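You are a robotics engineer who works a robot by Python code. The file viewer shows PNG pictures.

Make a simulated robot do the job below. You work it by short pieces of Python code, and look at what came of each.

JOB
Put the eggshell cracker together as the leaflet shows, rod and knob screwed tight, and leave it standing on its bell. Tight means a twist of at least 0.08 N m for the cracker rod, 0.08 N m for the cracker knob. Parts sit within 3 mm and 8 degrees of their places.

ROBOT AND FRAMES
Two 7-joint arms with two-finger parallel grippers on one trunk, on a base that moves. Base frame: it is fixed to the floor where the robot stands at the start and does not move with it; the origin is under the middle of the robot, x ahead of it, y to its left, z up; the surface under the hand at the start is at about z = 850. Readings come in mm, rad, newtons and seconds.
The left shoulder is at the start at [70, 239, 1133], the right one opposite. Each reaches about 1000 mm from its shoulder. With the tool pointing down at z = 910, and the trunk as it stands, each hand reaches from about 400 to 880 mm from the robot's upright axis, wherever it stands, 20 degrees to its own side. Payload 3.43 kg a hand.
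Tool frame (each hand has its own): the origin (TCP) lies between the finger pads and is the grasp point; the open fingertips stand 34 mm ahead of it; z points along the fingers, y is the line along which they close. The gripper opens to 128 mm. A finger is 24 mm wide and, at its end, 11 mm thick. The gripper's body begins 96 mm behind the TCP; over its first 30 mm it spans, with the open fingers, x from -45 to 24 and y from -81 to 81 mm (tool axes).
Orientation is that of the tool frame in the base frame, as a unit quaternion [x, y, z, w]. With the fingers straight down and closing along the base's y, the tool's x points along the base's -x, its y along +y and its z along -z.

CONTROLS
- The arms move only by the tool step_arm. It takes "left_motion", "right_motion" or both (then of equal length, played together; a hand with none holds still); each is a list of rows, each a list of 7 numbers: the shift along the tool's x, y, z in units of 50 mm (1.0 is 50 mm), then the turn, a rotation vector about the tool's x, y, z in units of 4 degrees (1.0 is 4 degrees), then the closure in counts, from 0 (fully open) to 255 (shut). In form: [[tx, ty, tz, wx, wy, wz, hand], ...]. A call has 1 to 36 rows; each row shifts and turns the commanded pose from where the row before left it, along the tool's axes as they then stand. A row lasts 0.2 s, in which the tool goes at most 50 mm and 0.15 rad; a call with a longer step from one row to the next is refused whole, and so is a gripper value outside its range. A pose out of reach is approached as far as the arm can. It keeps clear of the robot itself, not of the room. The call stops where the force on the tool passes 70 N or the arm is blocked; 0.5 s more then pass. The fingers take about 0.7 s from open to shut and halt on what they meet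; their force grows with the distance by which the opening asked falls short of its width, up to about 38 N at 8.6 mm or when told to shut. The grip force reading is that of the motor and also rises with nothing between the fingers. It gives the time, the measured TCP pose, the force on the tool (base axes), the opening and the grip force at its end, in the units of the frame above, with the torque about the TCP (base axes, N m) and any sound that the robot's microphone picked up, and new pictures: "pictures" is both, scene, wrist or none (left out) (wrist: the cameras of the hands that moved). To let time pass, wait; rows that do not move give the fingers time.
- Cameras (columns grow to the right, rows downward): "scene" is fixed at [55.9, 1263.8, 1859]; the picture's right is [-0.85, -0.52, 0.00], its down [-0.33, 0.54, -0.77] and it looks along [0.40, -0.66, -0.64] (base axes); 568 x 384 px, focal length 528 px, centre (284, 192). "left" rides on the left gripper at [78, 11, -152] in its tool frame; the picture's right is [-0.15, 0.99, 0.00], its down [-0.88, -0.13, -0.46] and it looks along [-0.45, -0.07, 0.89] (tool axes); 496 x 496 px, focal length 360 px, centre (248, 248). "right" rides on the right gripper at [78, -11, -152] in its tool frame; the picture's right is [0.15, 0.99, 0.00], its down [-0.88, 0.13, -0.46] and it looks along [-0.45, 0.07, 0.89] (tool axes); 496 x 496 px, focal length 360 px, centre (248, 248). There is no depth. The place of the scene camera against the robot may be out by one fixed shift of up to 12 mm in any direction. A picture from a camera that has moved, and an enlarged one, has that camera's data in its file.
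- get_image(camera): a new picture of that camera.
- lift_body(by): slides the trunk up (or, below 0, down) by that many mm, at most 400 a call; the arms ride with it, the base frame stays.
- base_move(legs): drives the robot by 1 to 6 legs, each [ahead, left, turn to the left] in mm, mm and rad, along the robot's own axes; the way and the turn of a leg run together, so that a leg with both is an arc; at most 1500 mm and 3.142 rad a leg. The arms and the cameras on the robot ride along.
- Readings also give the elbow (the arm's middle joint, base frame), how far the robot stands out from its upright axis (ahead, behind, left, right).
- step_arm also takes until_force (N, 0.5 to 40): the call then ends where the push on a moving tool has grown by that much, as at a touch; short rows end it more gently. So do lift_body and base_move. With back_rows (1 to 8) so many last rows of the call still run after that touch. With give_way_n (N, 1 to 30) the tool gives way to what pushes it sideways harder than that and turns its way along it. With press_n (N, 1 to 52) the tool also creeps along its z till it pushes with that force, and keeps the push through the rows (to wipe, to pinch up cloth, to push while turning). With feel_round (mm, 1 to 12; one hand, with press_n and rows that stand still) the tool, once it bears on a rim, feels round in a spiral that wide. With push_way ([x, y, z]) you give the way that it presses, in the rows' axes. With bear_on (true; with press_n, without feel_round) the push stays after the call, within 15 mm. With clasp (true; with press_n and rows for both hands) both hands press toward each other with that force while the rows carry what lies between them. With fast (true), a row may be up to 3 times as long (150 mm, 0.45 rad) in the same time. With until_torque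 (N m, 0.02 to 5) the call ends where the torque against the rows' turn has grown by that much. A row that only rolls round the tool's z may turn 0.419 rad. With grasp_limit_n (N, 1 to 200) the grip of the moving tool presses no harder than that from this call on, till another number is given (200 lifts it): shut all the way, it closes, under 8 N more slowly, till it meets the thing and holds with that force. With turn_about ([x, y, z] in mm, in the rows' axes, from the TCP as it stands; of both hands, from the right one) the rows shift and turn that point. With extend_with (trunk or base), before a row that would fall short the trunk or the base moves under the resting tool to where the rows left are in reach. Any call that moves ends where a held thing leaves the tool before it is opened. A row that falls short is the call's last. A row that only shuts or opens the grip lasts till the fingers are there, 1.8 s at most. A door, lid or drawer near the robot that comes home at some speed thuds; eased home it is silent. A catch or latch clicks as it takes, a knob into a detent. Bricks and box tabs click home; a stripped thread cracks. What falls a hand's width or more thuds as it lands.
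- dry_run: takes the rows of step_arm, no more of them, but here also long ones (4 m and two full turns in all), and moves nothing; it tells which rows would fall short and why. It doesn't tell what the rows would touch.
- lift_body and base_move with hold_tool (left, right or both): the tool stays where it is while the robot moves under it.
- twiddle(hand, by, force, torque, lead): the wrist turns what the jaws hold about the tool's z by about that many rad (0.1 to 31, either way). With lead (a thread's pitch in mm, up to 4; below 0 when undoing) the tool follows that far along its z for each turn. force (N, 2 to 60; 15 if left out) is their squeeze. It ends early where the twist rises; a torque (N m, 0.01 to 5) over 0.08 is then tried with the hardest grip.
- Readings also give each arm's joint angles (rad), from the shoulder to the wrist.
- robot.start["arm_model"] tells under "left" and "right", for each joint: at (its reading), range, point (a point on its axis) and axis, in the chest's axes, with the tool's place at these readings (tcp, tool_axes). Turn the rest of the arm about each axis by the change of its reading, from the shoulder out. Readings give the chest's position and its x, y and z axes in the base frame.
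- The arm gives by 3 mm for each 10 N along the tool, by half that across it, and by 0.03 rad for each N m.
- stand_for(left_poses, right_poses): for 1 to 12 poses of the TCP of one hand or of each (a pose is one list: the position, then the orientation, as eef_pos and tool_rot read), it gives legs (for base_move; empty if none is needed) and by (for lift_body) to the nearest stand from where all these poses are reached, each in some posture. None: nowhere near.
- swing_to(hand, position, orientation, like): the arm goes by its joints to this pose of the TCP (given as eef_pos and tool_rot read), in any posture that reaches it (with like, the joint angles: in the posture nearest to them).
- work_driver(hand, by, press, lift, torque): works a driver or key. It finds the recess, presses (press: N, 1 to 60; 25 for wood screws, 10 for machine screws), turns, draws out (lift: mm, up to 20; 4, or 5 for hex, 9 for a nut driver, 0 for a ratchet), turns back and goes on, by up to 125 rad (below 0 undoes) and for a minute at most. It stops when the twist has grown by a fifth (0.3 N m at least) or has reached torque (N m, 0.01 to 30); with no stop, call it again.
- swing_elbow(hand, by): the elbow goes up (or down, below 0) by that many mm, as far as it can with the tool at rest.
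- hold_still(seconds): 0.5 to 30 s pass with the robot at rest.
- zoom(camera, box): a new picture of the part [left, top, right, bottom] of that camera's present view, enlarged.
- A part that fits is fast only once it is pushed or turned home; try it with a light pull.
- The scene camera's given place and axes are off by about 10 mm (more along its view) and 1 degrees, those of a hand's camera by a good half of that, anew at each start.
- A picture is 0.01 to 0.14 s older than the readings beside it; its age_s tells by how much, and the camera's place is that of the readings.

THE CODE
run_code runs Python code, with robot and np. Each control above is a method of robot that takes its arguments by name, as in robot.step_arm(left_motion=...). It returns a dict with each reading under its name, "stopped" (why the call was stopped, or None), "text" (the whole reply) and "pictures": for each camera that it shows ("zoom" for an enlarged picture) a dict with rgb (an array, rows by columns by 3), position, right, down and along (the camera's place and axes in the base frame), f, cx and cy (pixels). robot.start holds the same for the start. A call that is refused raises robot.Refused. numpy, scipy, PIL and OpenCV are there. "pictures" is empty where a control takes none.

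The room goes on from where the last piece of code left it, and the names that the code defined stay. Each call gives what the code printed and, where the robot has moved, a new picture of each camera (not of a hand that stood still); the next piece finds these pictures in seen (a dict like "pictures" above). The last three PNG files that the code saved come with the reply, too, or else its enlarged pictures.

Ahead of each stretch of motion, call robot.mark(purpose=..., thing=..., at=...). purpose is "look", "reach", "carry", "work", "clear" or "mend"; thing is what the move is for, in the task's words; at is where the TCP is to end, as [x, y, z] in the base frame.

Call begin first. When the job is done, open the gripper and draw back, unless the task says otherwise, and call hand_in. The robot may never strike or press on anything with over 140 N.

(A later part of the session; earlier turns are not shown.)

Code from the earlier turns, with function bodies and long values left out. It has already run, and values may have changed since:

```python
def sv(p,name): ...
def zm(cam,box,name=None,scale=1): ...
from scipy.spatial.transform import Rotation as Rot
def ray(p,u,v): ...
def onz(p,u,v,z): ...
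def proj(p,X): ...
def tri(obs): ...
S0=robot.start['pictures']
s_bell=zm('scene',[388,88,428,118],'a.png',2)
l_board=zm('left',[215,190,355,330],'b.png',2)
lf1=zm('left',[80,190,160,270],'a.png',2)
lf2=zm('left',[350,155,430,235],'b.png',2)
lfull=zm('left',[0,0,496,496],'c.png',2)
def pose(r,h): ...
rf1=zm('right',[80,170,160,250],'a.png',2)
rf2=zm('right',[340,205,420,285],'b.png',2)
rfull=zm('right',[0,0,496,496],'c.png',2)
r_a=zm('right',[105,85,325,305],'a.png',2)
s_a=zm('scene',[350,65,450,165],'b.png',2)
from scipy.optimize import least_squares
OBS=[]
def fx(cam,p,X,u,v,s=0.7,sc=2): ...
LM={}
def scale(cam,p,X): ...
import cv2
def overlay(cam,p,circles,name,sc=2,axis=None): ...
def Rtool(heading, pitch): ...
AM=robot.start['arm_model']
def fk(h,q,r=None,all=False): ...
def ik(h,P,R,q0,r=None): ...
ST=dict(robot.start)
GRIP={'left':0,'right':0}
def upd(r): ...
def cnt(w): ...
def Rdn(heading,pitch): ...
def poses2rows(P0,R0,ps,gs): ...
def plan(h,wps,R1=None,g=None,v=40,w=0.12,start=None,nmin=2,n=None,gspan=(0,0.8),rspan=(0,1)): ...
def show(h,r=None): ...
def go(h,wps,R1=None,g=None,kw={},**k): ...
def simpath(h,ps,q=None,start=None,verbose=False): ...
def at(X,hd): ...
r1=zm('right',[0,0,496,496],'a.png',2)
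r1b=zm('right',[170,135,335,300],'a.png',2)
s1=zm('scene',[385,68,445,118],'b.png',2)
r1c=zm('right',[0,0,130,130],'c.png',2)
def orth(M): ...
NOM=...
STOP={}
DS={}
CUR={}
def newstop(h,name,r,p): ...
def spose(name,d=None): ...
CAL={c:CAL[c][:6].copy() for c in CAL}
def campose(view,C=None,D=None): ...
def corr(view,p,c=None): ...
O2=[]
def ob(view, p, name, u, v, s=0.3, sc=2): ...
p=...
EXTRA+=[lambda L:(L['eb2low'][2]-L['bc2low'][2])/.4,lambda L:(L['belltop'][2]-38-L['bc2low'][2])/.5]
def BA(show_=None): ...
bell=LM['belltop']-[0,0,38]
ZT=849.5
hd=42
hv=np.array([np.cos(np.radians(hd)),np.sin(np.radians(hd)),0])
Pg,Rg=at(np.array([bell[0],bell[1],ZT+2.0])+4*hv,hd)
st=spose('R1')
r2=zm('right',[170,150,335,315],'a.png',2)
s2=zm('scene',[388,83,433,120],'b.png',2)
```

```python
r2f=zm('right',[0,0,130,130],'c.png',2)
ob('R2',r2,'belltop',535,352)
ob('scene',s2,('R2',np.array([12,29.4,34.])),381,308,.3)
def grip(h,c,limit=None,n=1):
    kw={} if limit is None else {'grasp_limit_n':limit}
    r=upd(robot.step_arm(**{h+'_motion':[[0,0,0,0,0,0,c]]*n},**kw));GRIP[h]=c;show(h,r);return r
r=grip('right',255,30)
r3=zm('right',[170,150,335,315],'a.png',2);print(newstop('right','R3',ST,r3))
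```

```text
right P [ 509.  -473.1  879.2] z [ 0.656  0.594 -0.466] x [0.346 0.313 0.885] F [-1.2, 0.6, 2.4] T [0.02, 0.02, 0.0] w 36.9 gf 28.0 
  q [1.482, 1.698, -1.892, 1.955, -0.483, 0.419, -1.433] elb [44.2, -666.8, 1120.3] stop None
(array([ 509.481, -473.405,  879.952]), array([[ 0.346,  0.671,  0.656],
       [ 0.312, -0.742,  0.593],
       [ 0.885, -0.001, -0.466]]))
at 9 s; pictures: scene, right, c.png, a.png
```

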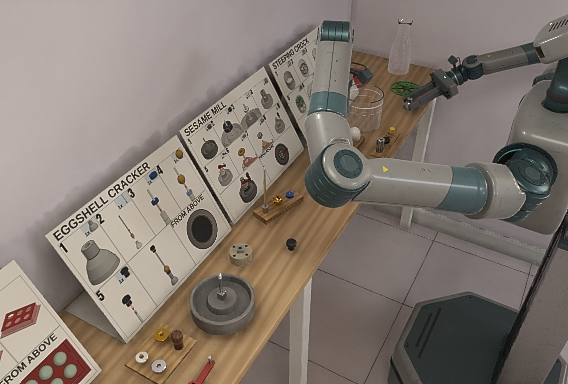

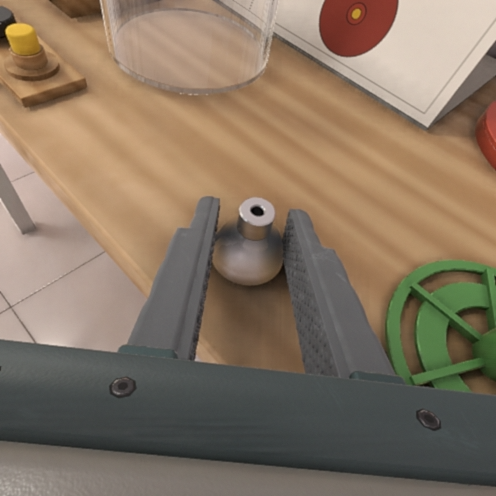

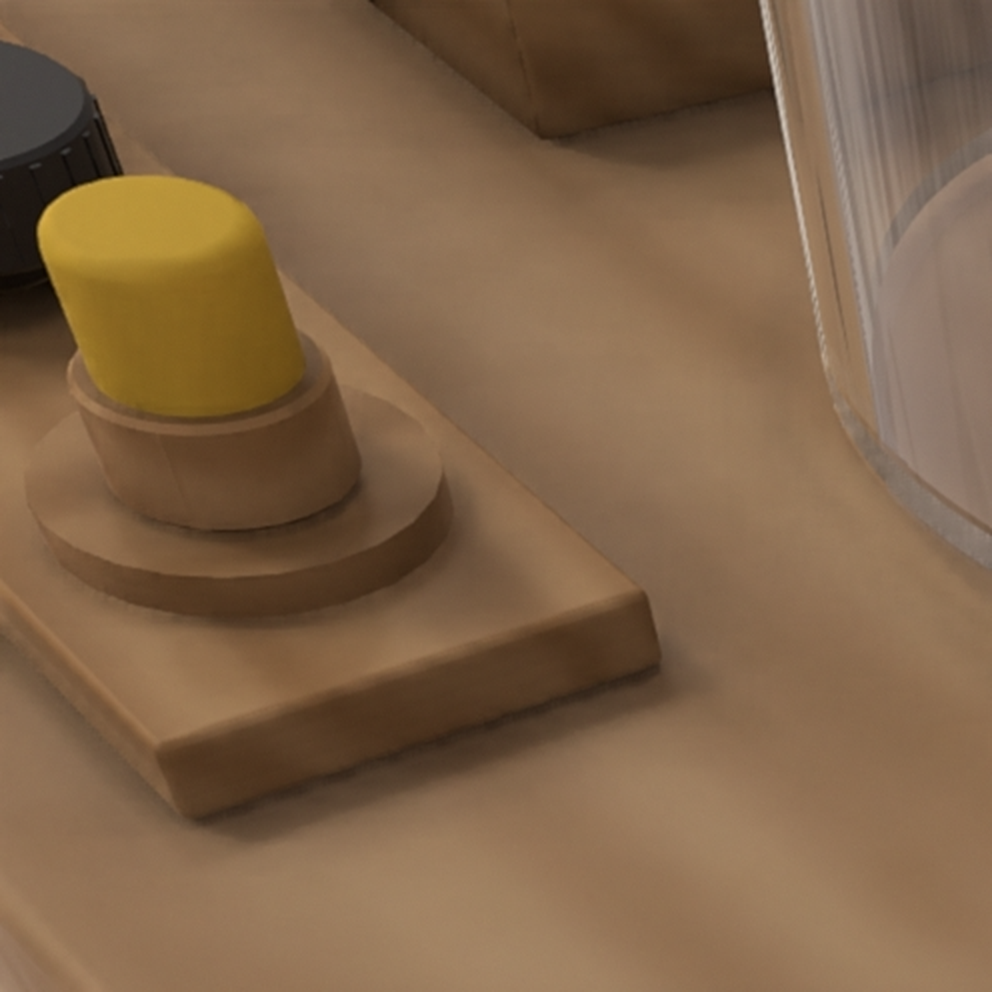

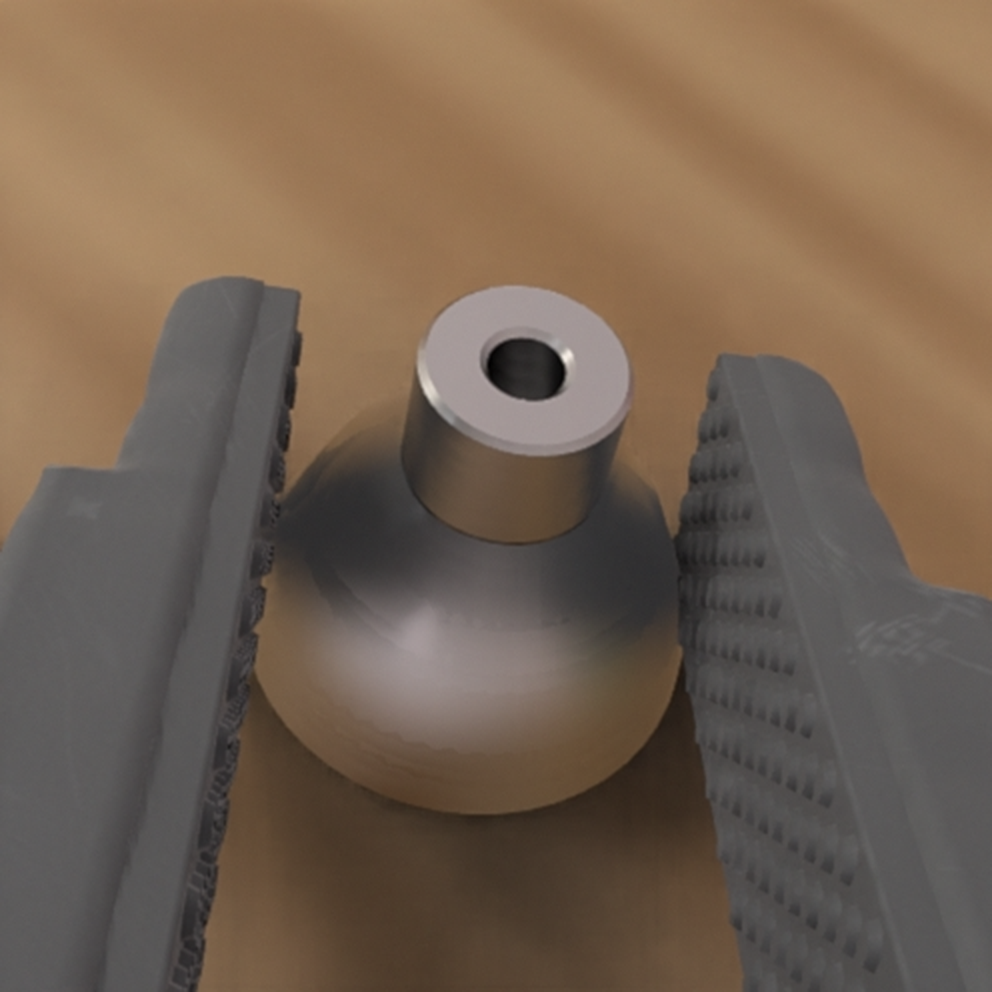

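```python
ob('R2',r2f,'sb1',159,746);ob('R2',r2f,'eb2low',542,139);ob('R2',r2f,'yel',148,215)
SITE=np.array([532,165,ZT])
P3,R3=spose('R3');bell_t=R3.T@(np.array([bell[0],bell[1],ZT])-P3);bell_t[1]=0;print(bell_t)
def atb(X,dh): R=Rot.from_euler('z',dh,degrees=True).as_matrix()@R3;return np.array(X,float)-R@bell_t,R
Ps,Rs=atb(SITE,28)
robot.mark(purpose='carry',thing='cracker bell',at=Ps.tolist())
r=go('right',[P3+[-2,2,20]],R3,start=(P3,R3),nmin=3)
r4=zm('right',[170,150,335,315],'a.png',2);print(newstop('right','R4',ST,r4))
```

```text
[-16.64    0.     33.729]
right P [ 509.4 -470.1  899.4] z [ 0.655  0.593 -0.468] x [0.349 0.312 0.884] F [-0.6, 0.6, 0.6] T [-0.02, 0.02, 0.02] w 16.8 gf 22.2 
  q [1.456, 1.717, -1.817, 1.983, -0.571, 0.435, -1.316] elb [35.2, -667.2, 1125.8] stop stopped in row 3 (right hand): the held thing left the tool; the commanded pose is now the measured one
(array([ 509.113, -470.282,  899.832]), array([[ 0.349,  0.669,  0.656],
       [ 0.312, -0.743,  0.592],
       [ 0.883, -0.002, -0.468]]))
at 10 s; pictures: scene, right, a.png
```

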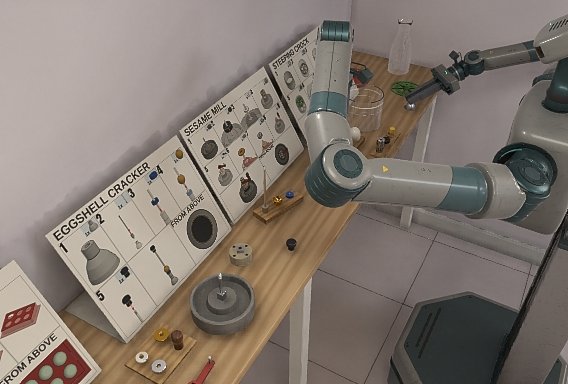

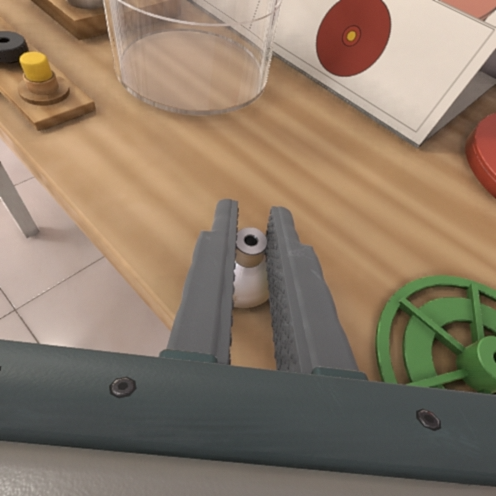

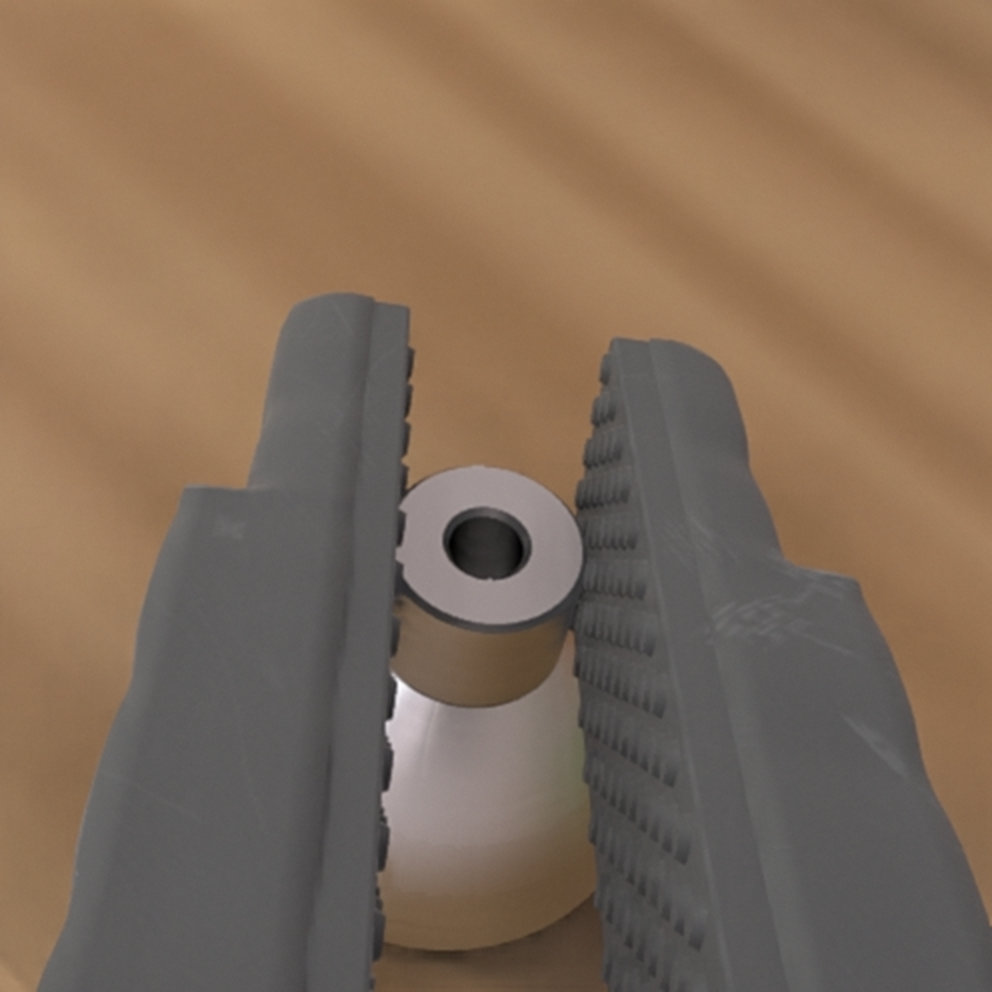

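```python
print(r['text'])
s4=zm('scene',[388,83,433,120],'b.png',2)
ob('R3',r3,('R3',np.array([12,18.45,34.])),719,352,.7);ob('R3',r3,('R3',np.array([12,-18.45,34.])),301,289,.7)
ob('R4',r4,('R4',np.array([12,8.4,34.])),612,336,.7);ob('R4',r4,('R4',np.array([12,-8.4,34.])),410,305,.7)
r4f=zm('right',[0,0,130,130],'c.png',2)
BA(['belltop','bc1low'])
bell=LM['belltop']-[0,0,38]
overlay('R4',r4,[(bell,21),(bell+[0,0,26],9),(bell+[0,0,38],9)],'a.png')
overlay('scene',s4,[(bell,21),(bell+[0,0,26],9),(bell+[0,0,38],9)],'b.png')
```

```text
clock: 9.9
left_eef_pos: [516.0, 251.3, 1149.8]
left_tool_rot: [-0.001, 1.0, 0.0, -0.001]
left_wrist_force: [-0.1, -1.3, 0.0]
left_ft_torque: [0.04, 0.0, -0.02]
left_gripper_width: 127.6
left_grasp_force: 0.0
left_joint angles: [1.916, 0.801, -1.318, 1.871, 1.976, -1.958, 1.183]
left_elbow: [368.7, 525.1, 1247.1]
right_eef_pos: [509.4, -470.1, 899.4]
right_tool_rot: [0.8, 0.307, 0.481, -0.186]
right_wrist_force: [-0.6, 0.6, 0.6]
right_ft_torque: [-0.02, 0.02, 0.02]
right_gripper_width: 16.8
right_grasp_force: 22.2
right_joint angles: [1.456, 1.717, -1.817, 1.983, -0.571, 0.435, -1.316]
right_elbow: [35.2, -667.2, 1125.8]
right joints allow a turn about the tool's z of: [5.934, -2.094]
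trunk travel left (down, up): [-612.0, 328.0]
robot x, y, heading: [0.0, 2.2, -0.0]
stands out: [569.0, 299.0, 602.0, 735.0]
chest position: [2.5, -2.2, 1130.4]
chest axes: [[1.0, 0.0, -0.0028], [0.0, 1.0, 0.001], [0.0028, -0.001, 1.0]]
stopped in row 3 (right hand): the held thing left the tool; the commanded pose is now the measured one
left [-0.1  4.7  4.3] [-0.51 -0.17  0.02]
right [-3.8 -1.4  2.1] [-0.11  0.35 -0.38]
scene [-5.  -5.6 10.3] [-0.05  1.15  0.72]
R1 [-1.   0.4 -0.8] [-0.001 -0.     0.001] [ 481.5 -507.1  913.3]
R2 [ 0.7 -0.1  0.7] [ 0. -0.  0.] [ 510.  -473.1  879.7]
R3 [ 0. -0. -0.] [ 0.  0. -0.] [ 509.5 -473.4  880. ]
R4 [-0. -0.  0.] [0. 0. 0.] [ 509.1 -470.3  899.8]
belltop [ 526.1 -459.5  887. ]
bc1low [646.6 347.8 848.7]
rms 0.59
  res R0 yel [-0.9  3.5]
  res R0 eb2low [ 0.5 -2.1]
  res scene ('R2', array([12. , 29.4, 34. ])) [2.3 1.1]
  res R4 ('R4', array([12. , -8.4, 34. ])) [2.4 0.1]
at 10 s; pictures: c.png, a.png, b.png
```

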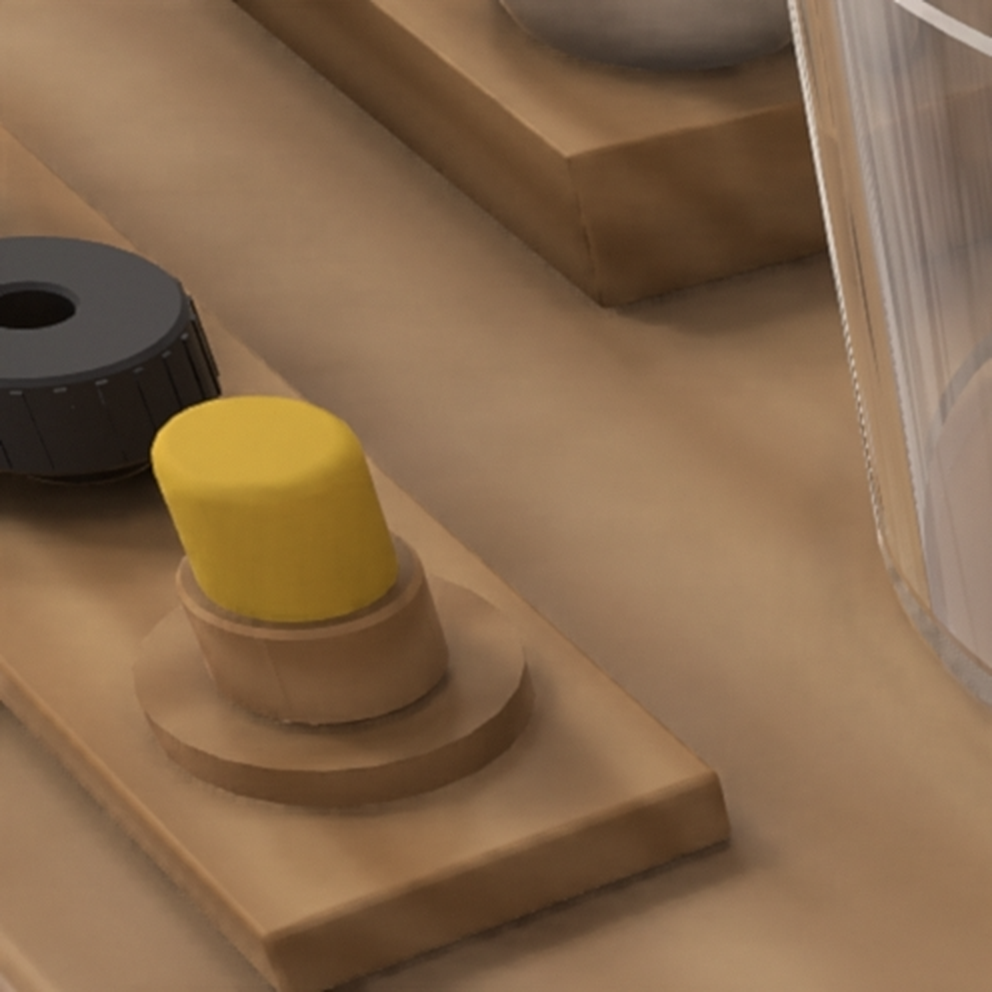

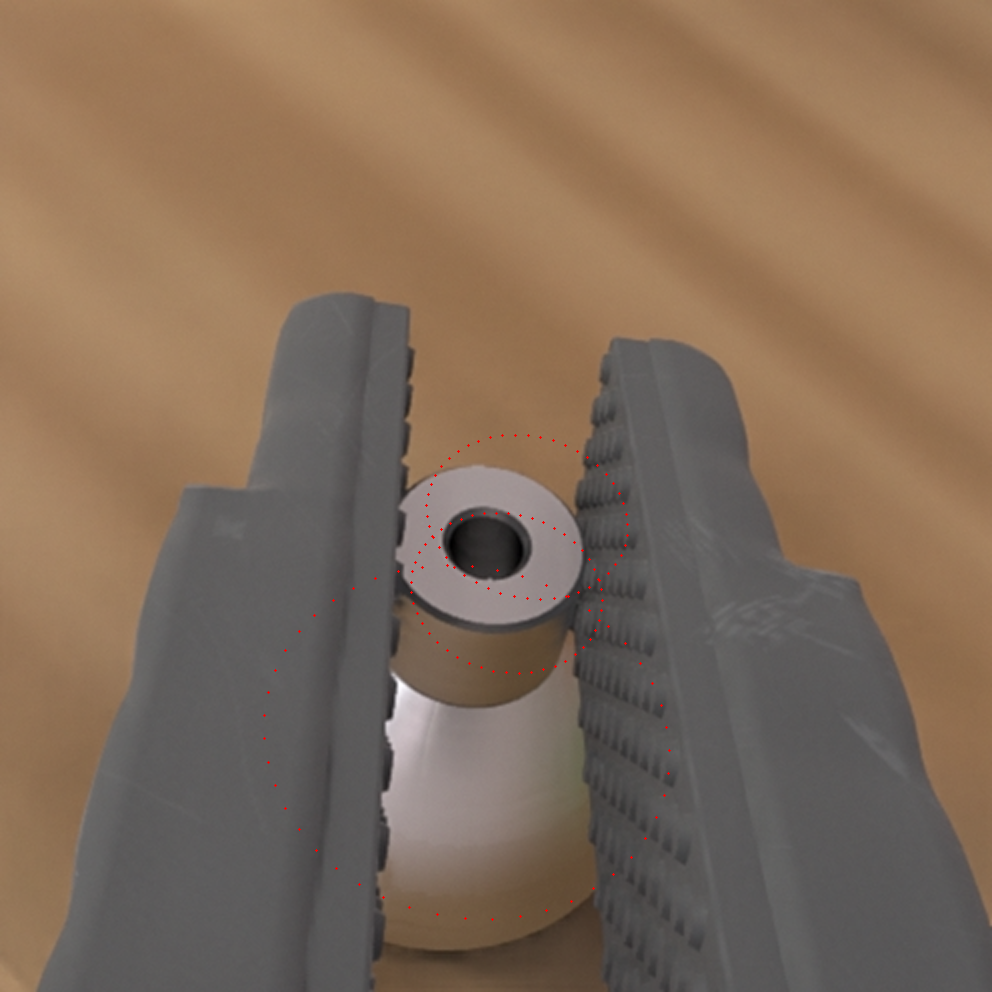

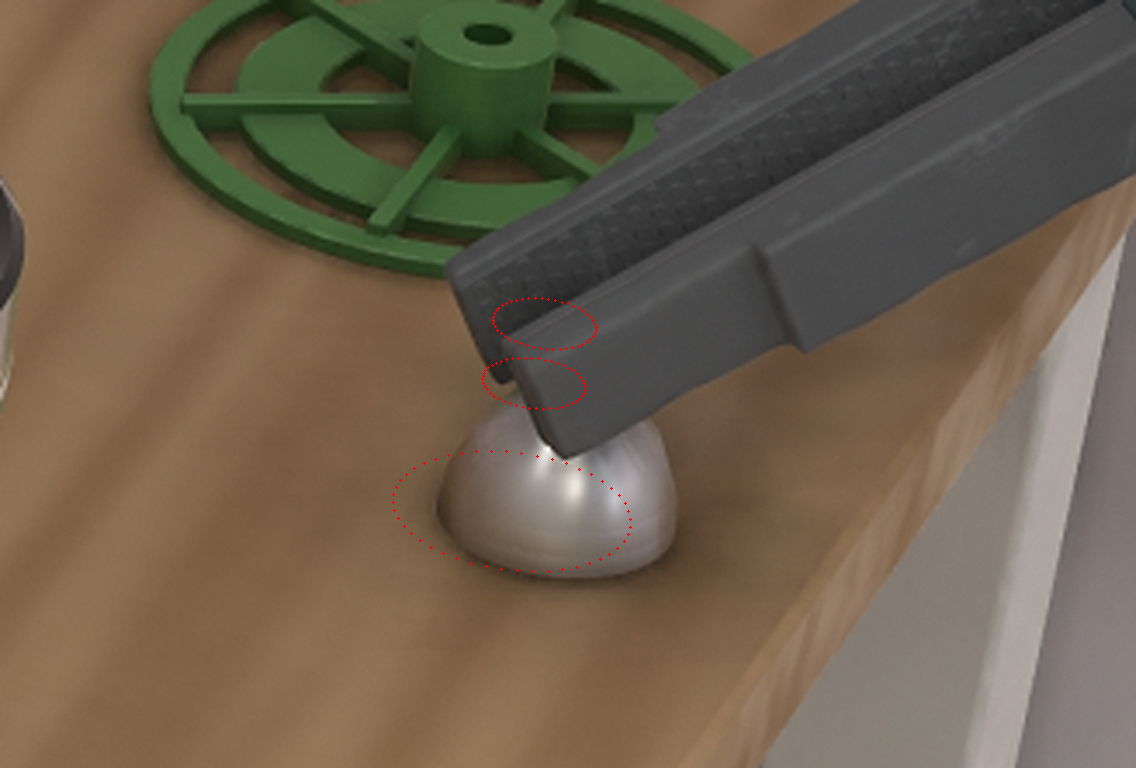

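```python
ob('R4',r4f,'sb1',269,936);ob('R4',r4f,'eb2low',605,306);ob('R4',r4f,'eb2',570,155)
O2[:]=[o for o in O2 if not(isinstance(o[1],str) and o[1]=='yel')]
BA(['belltop','bc1low'])
ZT=849.2
P4,R4=spose('R4');bt=onz(corr('R4',r4),487/2,543/2,ZT+38);print(bt,R4.T@(bt-P4))
bell_t=R4.T@(bt-[0,0,38]-P4)
def atb(X,dh): R=Rot.from_euler('z',dh,degrees=True).as_matrix()@R4;return np.array(X,float)-R@bell_t,R
SITE=np.array([532,165,ZT]);Ps,Rs=atb(SITE,28)
wps=[P4+[-12,15,55],[480,-330,P4[2]+88],[482,-120,P4[2]+95],Ps+[-12,-60,85]]
rows=plan('right',wps,Rs,start=(P4,R4),rspan=(0,.55))
print(len(rows),robot.dry_run(right_motion=rows)['text'])
robot.mark(purpose='carry',thing='cracker bell',at=Ps.tolist())
r=go('right',wps,Rs,start=(P4,R4),rspan=(0,.55))
r5=zm('right',[170,150,335,315],'a.png',2);print(newstop('right','R5',ST,r5))
```

```text
left [-0.2  4.4  4.2] [-0.61 -0.15  0.04]
right [-3.6 -1.8  2.1] [-0.23  0.3  -0.35]
scene [-4.1 -3.9  9.9] [0.03 1.1  0.79]
R1 [-0.4  0.4 -0.4] [-0.  0.  0.] [ 482.  -507.1  913.7]
R2 [ 1.2 -0.1  1. ] [ 0.001 -0.     0.   ] [ 510.5 -473.1  880. ]
R3 [0. 0. 0.] [-0.  0.  0.] [ 509.5 -473.4  880. ]
R4 [-0.7 -0.1 -0.5] [-0.001  0.     0.   ] [ 508.5 -470.4  899.4]
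belltop [ 526.8 -459.5  887.1]
bc1low [647.2 347.8 848.8]
rms 0.53
  res scene ('R2', array([12. , 29.4, 34. ])) [2.2 1.1]
  res R4 ('R4', array([12. , -8.4, 34. ])) [2.3 0.2]
[ 520.07  -459.955  887.2  ] [-3.416  0.021 19.518]
21 every row is in reach
right P [513.1  90.3 984.9] z [ 0.3    0.831 -0.469] x [0.158 0.441 0.883] F [0.6, -0.4, -0.6] T [0.01, -0.01, 0.02] w 17.2 gf 26.7 
  q [1.367, 0.569, -1.442, 2.265, -2.302, 0.752, 0.693] elb [444.5, -442.3, 1058.9] stop None
(array([512.621,  90.205, 984.574]), array([[ 0.158,  0.941,  0.299],
       [ 0.44 , -0.339,  0.831],
       [ 0.884,  0.   , -0.468]]))
at 15 s; pictures: scene, right, a.png
```

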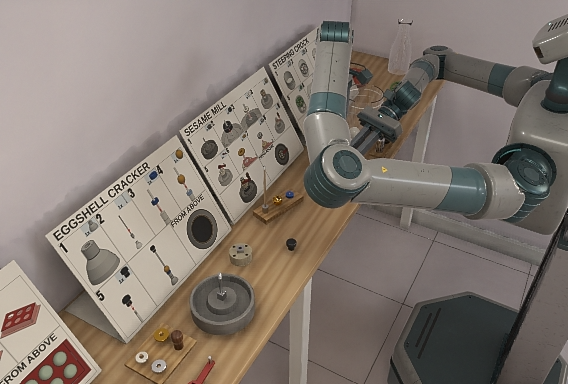

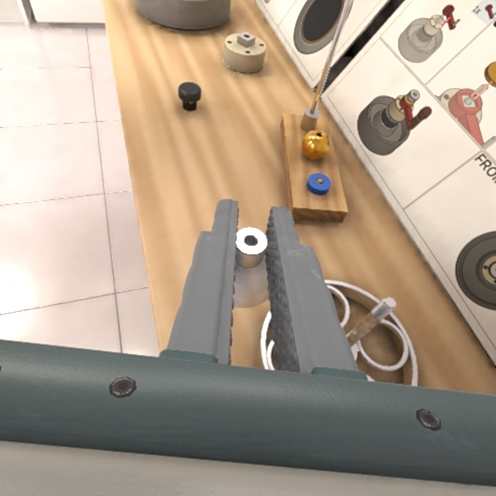

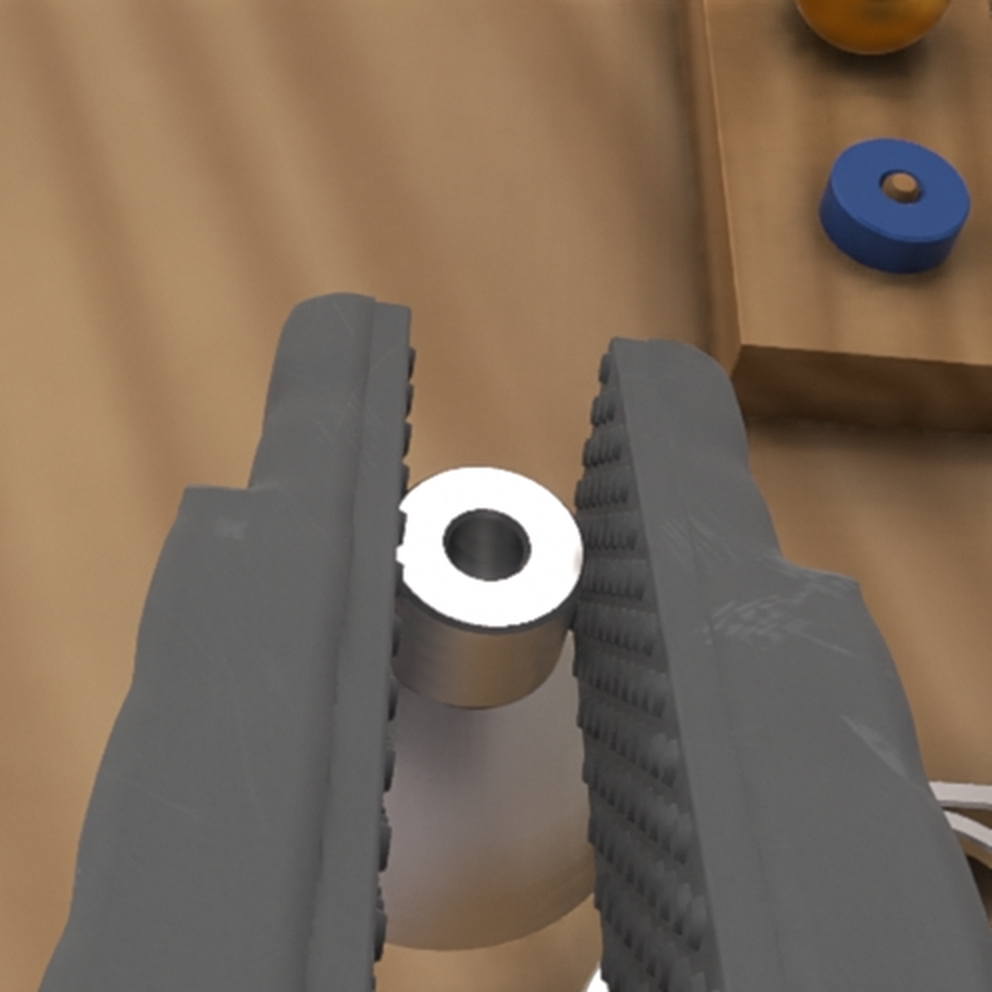

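```python
r5a=zm('right',[260,95,390,225],'a.png',2)
r5b=zm('right',[255,260,425,430],'b.png',2)
r5c=zm('right',[160,15,280,135],'c.png',2)
o,d=ray(corr('R5',seen['right']),390,303)
for z in (920,940,960,970,980): print(z,o+d*(z-o[2])/d[2])
print(onz(corr('L0',lf1),430/2,270/2,862))
```

```text
920 [614.491  73.473 920.   ]
940 [599.944  66.787 940.   ]
960 [585.397  60.101 960.   ]
970 [578.124  56.758 970.   ]
980 [570.85   53.415 980.   ]
[592.929  62.04  862.   ]
at 15 s; pictures: a.png, b.png, c.png
```

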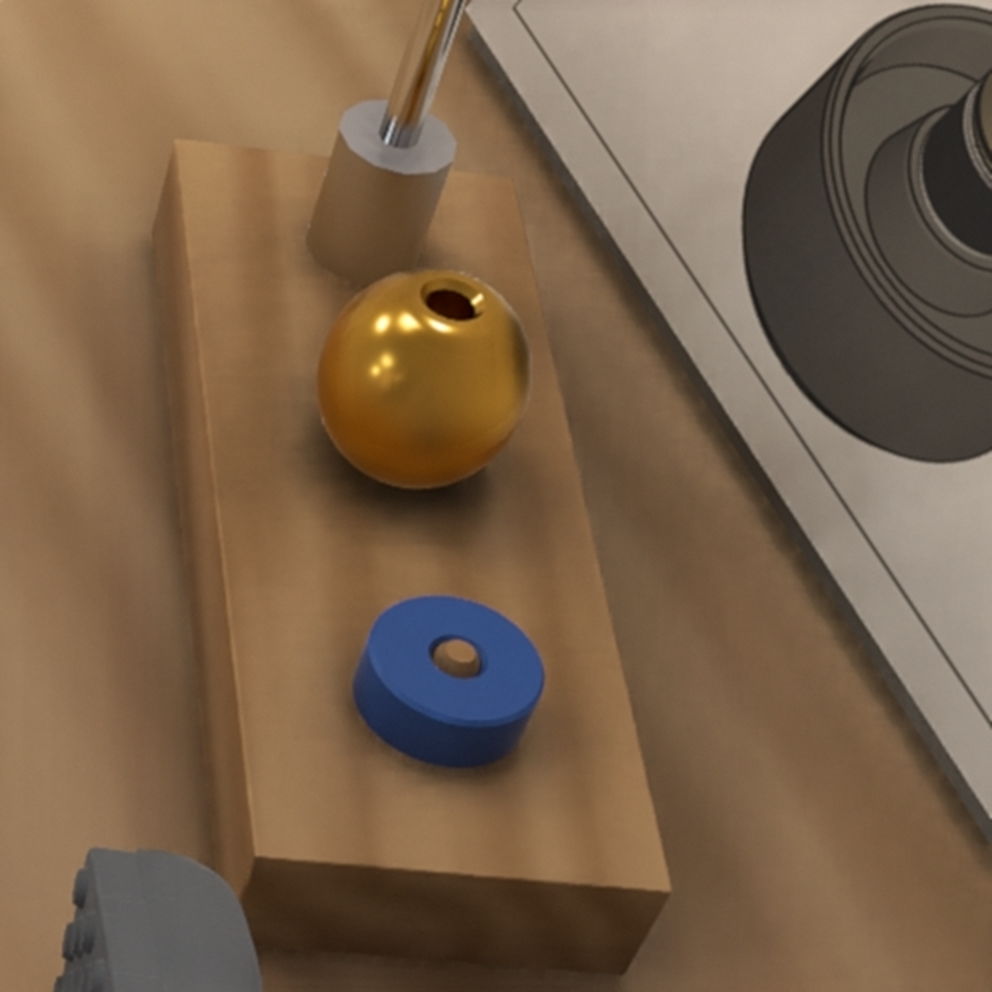

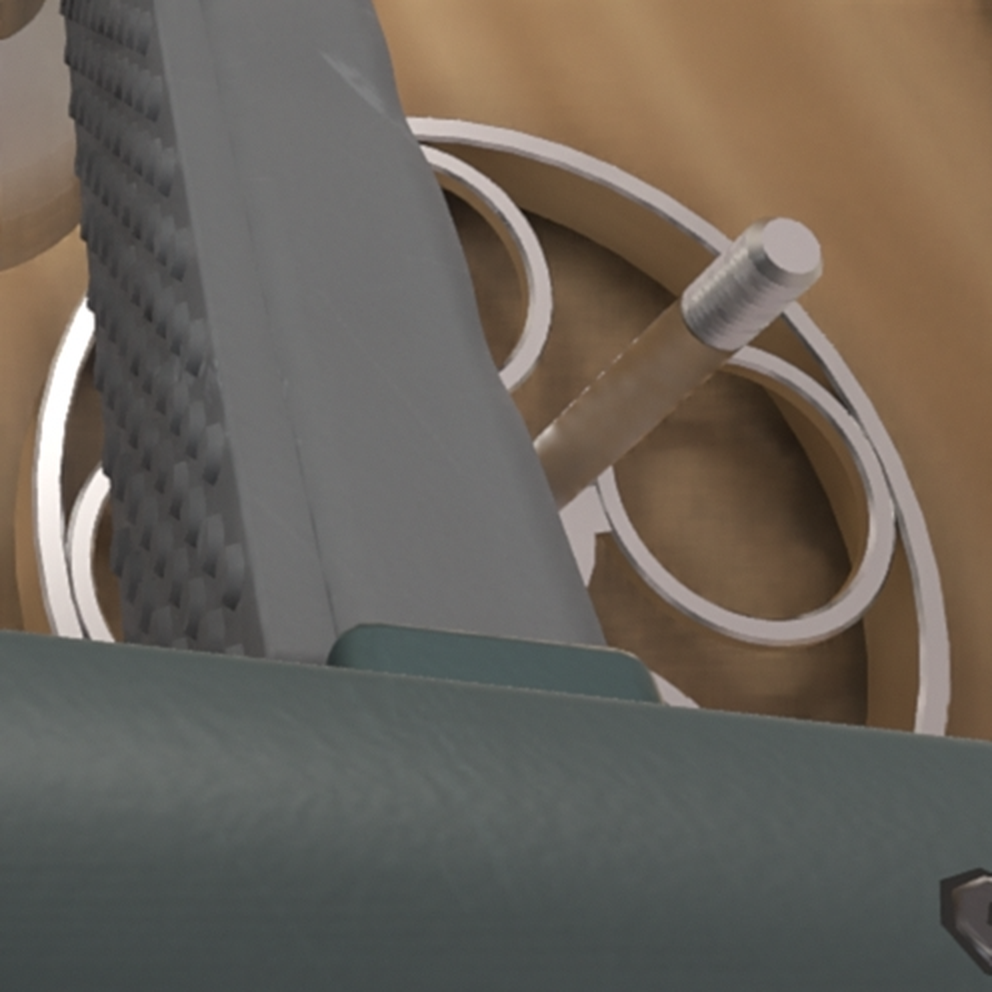

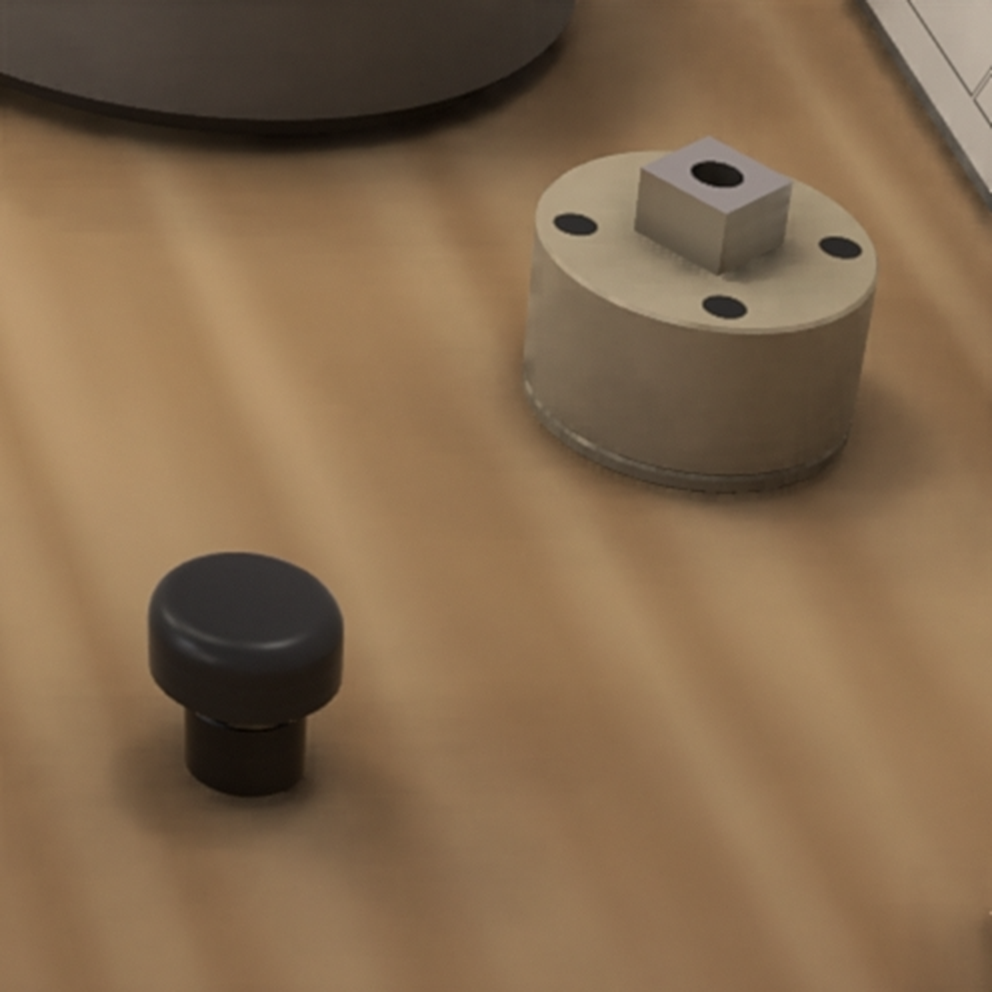

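```python
for n,uv in dict(collar_top=(398,136),balltop=(452,298),ballc=(424,379),ringtop=(456,658),bc1=(175,140),bc2=(256,856),bc3=(670,891),bc4=(513,177)).items(): ob('R5',r5a,n,*uv)
ob('R5',r5c,'knobtop',245,597);ob('R5',r5c,'h1',575,224)
BA(['collar_top','rodtip','balltop','ballc','ringtop','knobtop','bc1','bc1low'])
SITE=np.array([530,160,ZT]);Ps,Rs=atb(SITE,20)
robot.mark(purpose='carry',thing='cracker bell',at=Ps.tolist())
r=go('right',[Ps+[-2,-10,40],Ps+[0,0,4]],Rs,start=spose('R5'),v=30)
r=go('right',[Ps+[0,0,-3]],Rs,start=(Ps+[0,0,4],Rs),n=6,kw=dict(until_force=3))
r6=zm('right',[170,150,335,315],'a.png',2);print(newstop('right','R6',ST,r6),Ps)
l6=zm('left',[120,110,220,210],'b.png',2);print(newstop('left','L6',ST,l6))
r6a=zm('right',[220,20,380,180],'c.png',2)
```

```text
left [-0.3  4.7  4.2] [-0.53 -0.12 -0.01]
right [-4.  -1.8  2. ] [-0.22  0.42 -0.36]
scene [-3.  -4.6  8.6] [-0.01  1.07  0.72]
R2 [1.1 0.  1. ] [ 0.001 -0.     0.   ] [ 510.4 -473.   880.1]
R3 [0. 0. 0.] [-0.  0.  0.] [ 509.5 -473.4  880. ]
R4 [-0.8  0.  -0.4] [-0.     0.     0.001] [ 508.3 -470.3  899.5]
R5 [ 0.7 -1.3 -0.5] [-0.    -0.    -0.001] [513.3  88.9 984.1]
collar_top [667.5 319.6 885.6]
rodtip [ 667.5  319.4 1024.4]
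balltop [655.1 274.3 893.2]
ballc [655.4 274.3 879.2]
ringtop [642.1 225.9 874.6]
knobtop [541.5 393.7 874.2]
bc1 [646.6 348.7 865.3]
bc1low [646.4 348.7 848.8]
rms 0.54
  res scene ('R2', array([12. , 29.4, 34. ])) [2.4 1. ]
  res R4 ('R4', array([12. , -8.4, 34. ])) [2.5 0.1]
right P [521.5 145.5 904.6] z [ 0.417  0.779 -0.468] x [0.219 0.413 0.884] F [0.5, 0.2, -1.4] T [-0.01, 0.01, 0.01] w 17.2 gf 25.9 
  q [1.154, 0.391, -1.461, 2.18, -2.674, 0.915, 0.86] elb [443.8, -372.6, 972.5] stop None
right P [524.5 147.7 899.6] z [ 0.417  0.778 -0.47 ] x [0.22  0.415 0.883] F [0.4, -0.1, -0.4] T [0.0, -0.01, 0.02] w 17.1 gf 26.4 
  q [1.145, 0.389, -1.461, 2.169, -2.676, 0.908, 0.852] elb [443.3, -371.8, 968.3] stop stopped in row 6 (right hand): the force on the tool changed by as much as was asked; the commanded pose now lies on the row's line, as far along as the tool got
(array([524.11 , 147.187, 899.314]), array([[ 0.221,  0.882,  0.417],
       [ 0.412, -0.472,  0.779],
       [ 0.884, -0.   , -0.468]])) [522.662 146.19  899.368]
(array([ 516.741,  254.282, 1149.873]), array([[-1.   , -0.002, -0.002],
       [-0.002,  1.   , -0.002],
       [ 0.002, -0.002, -1.   ]]))
at 18 s; pictures: scene, right, a.png, b.png, c.png
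```

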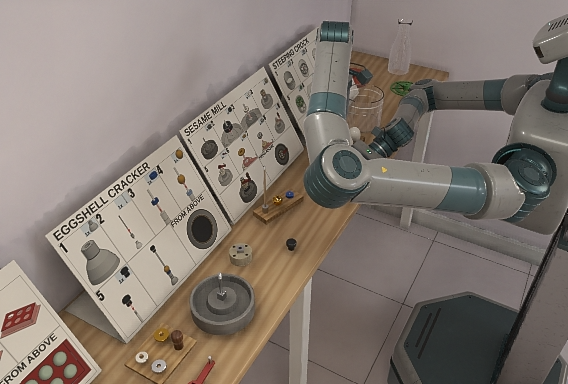

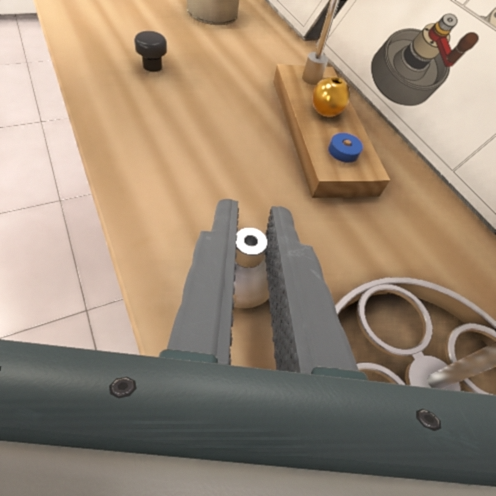

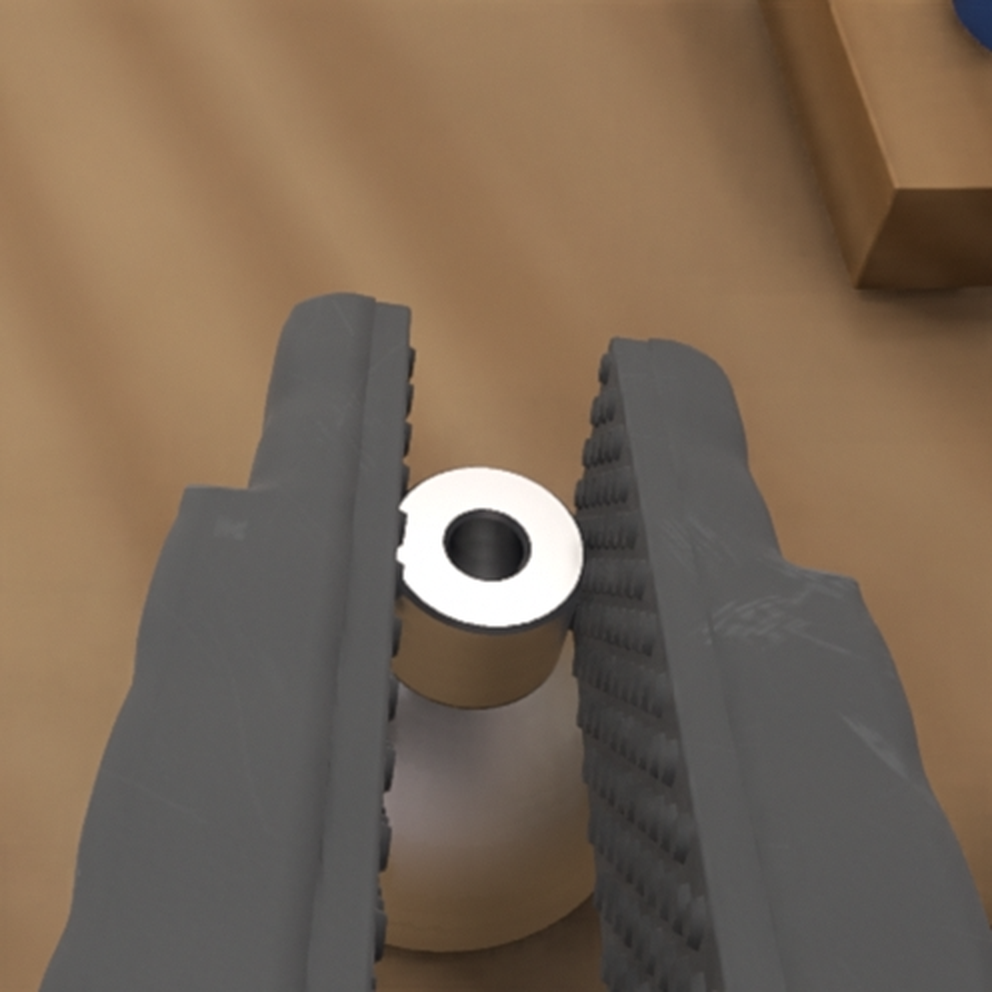

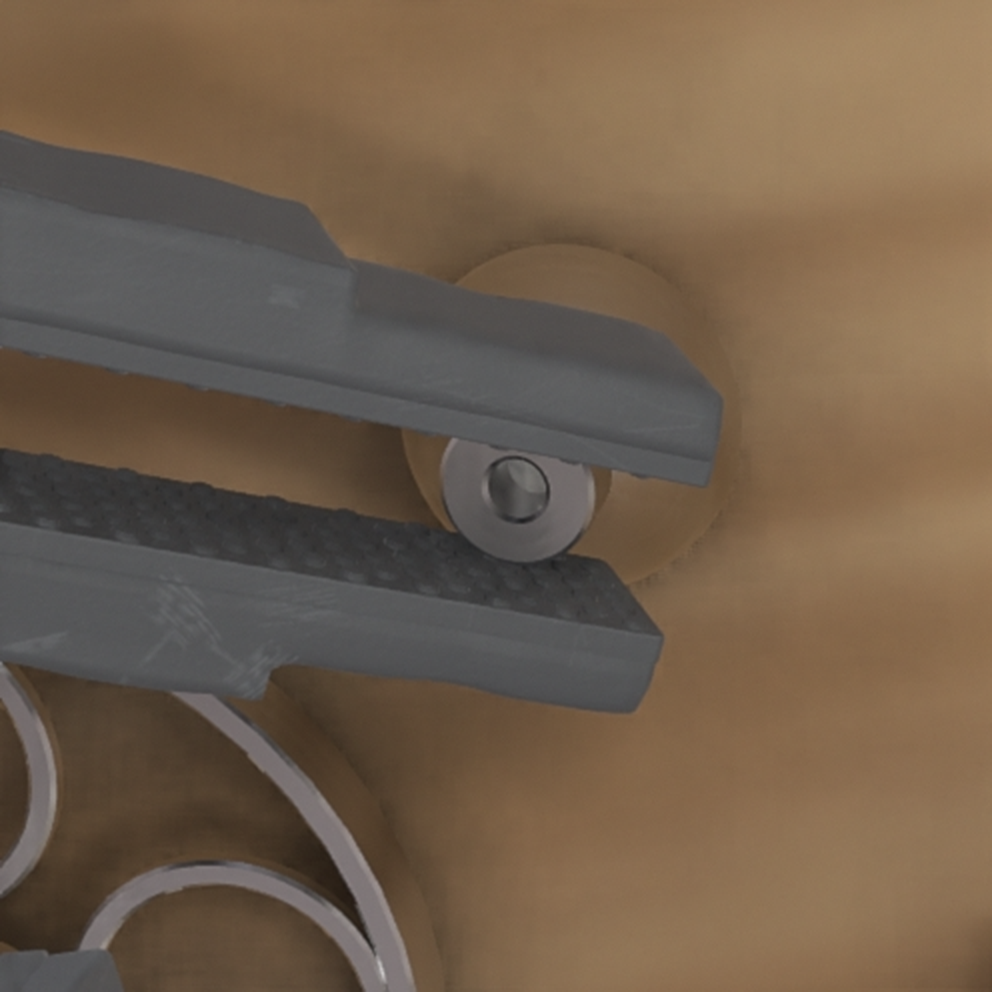

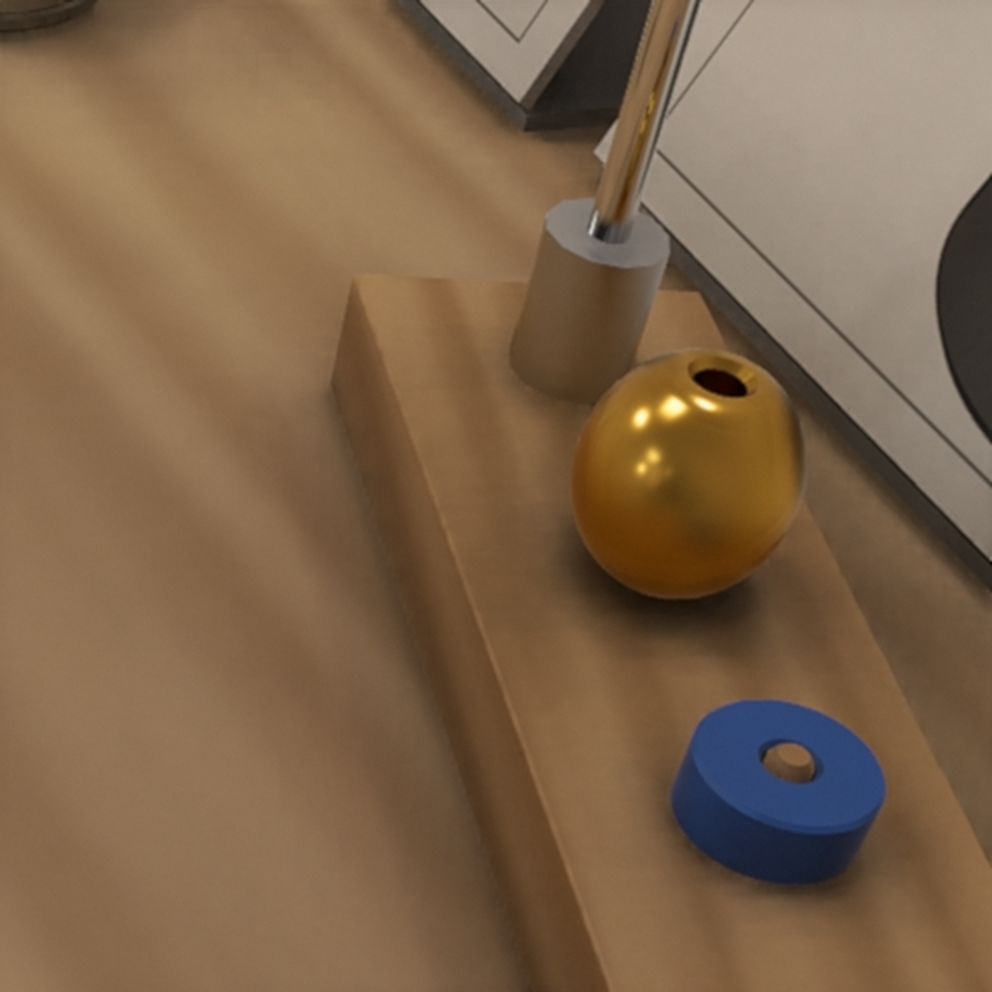

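```python
for n,uv in dict(collar_top=(608,232),balltop=(722,377),ringtop=(788,761),bc1=(355,275),bc4=(698,291),bc1low=(331,384)).items(): ob('R6',r6a,n,*uv)
ob('R6',r6,'bc2',896,188);ob('R6',r6,'bc2low',857,288)
ob('R6',r6,'bell2',487,545);ob('L6',l6,'bell2',516,488)
ob('L6',l6,('R6',np.array([12,8.6,34.])),664,635,.4);ob('L6',l6,('R6',np.array([12,-8.6,34.])),708,487,.4)
l6b=zm('left',[215,190,355,330],'b.png',2)
a=cv2.cvtColor(np.asarray(l_board['rgb']).astype('uint8'),cv2.COLOR_RGB2GRAY).astype('float32');b_=cv2.cvtColor(np.asarray(l6b['rgb']).astype('uint8'),cv2.COLOR_RGB2GRAY).astype('float32')
print(cv2.phaseCorrelate(a,b_))
zm('scene',[345,60,475,180],'a.png',2)
m=AM['right'];q=ST['right_joint angles'];T=np.eye(3)
for i in range(3): T=T@Rot.from_rotvec(np.array(m['axis'][i])*(q[i]-m['at'][i])).as_matrix()
print('elbow axis',T@m['axis'][3],ST['stands out'])
```

```text
((-0.803639314447139, 0.5083680739688816), 0.8895089931640625)
elbow axis [ 0.369 -0.102  0.924] [569.0, 299.0, 605.0, 437.0]
at 18 s; pictures: b.png, a.png
```

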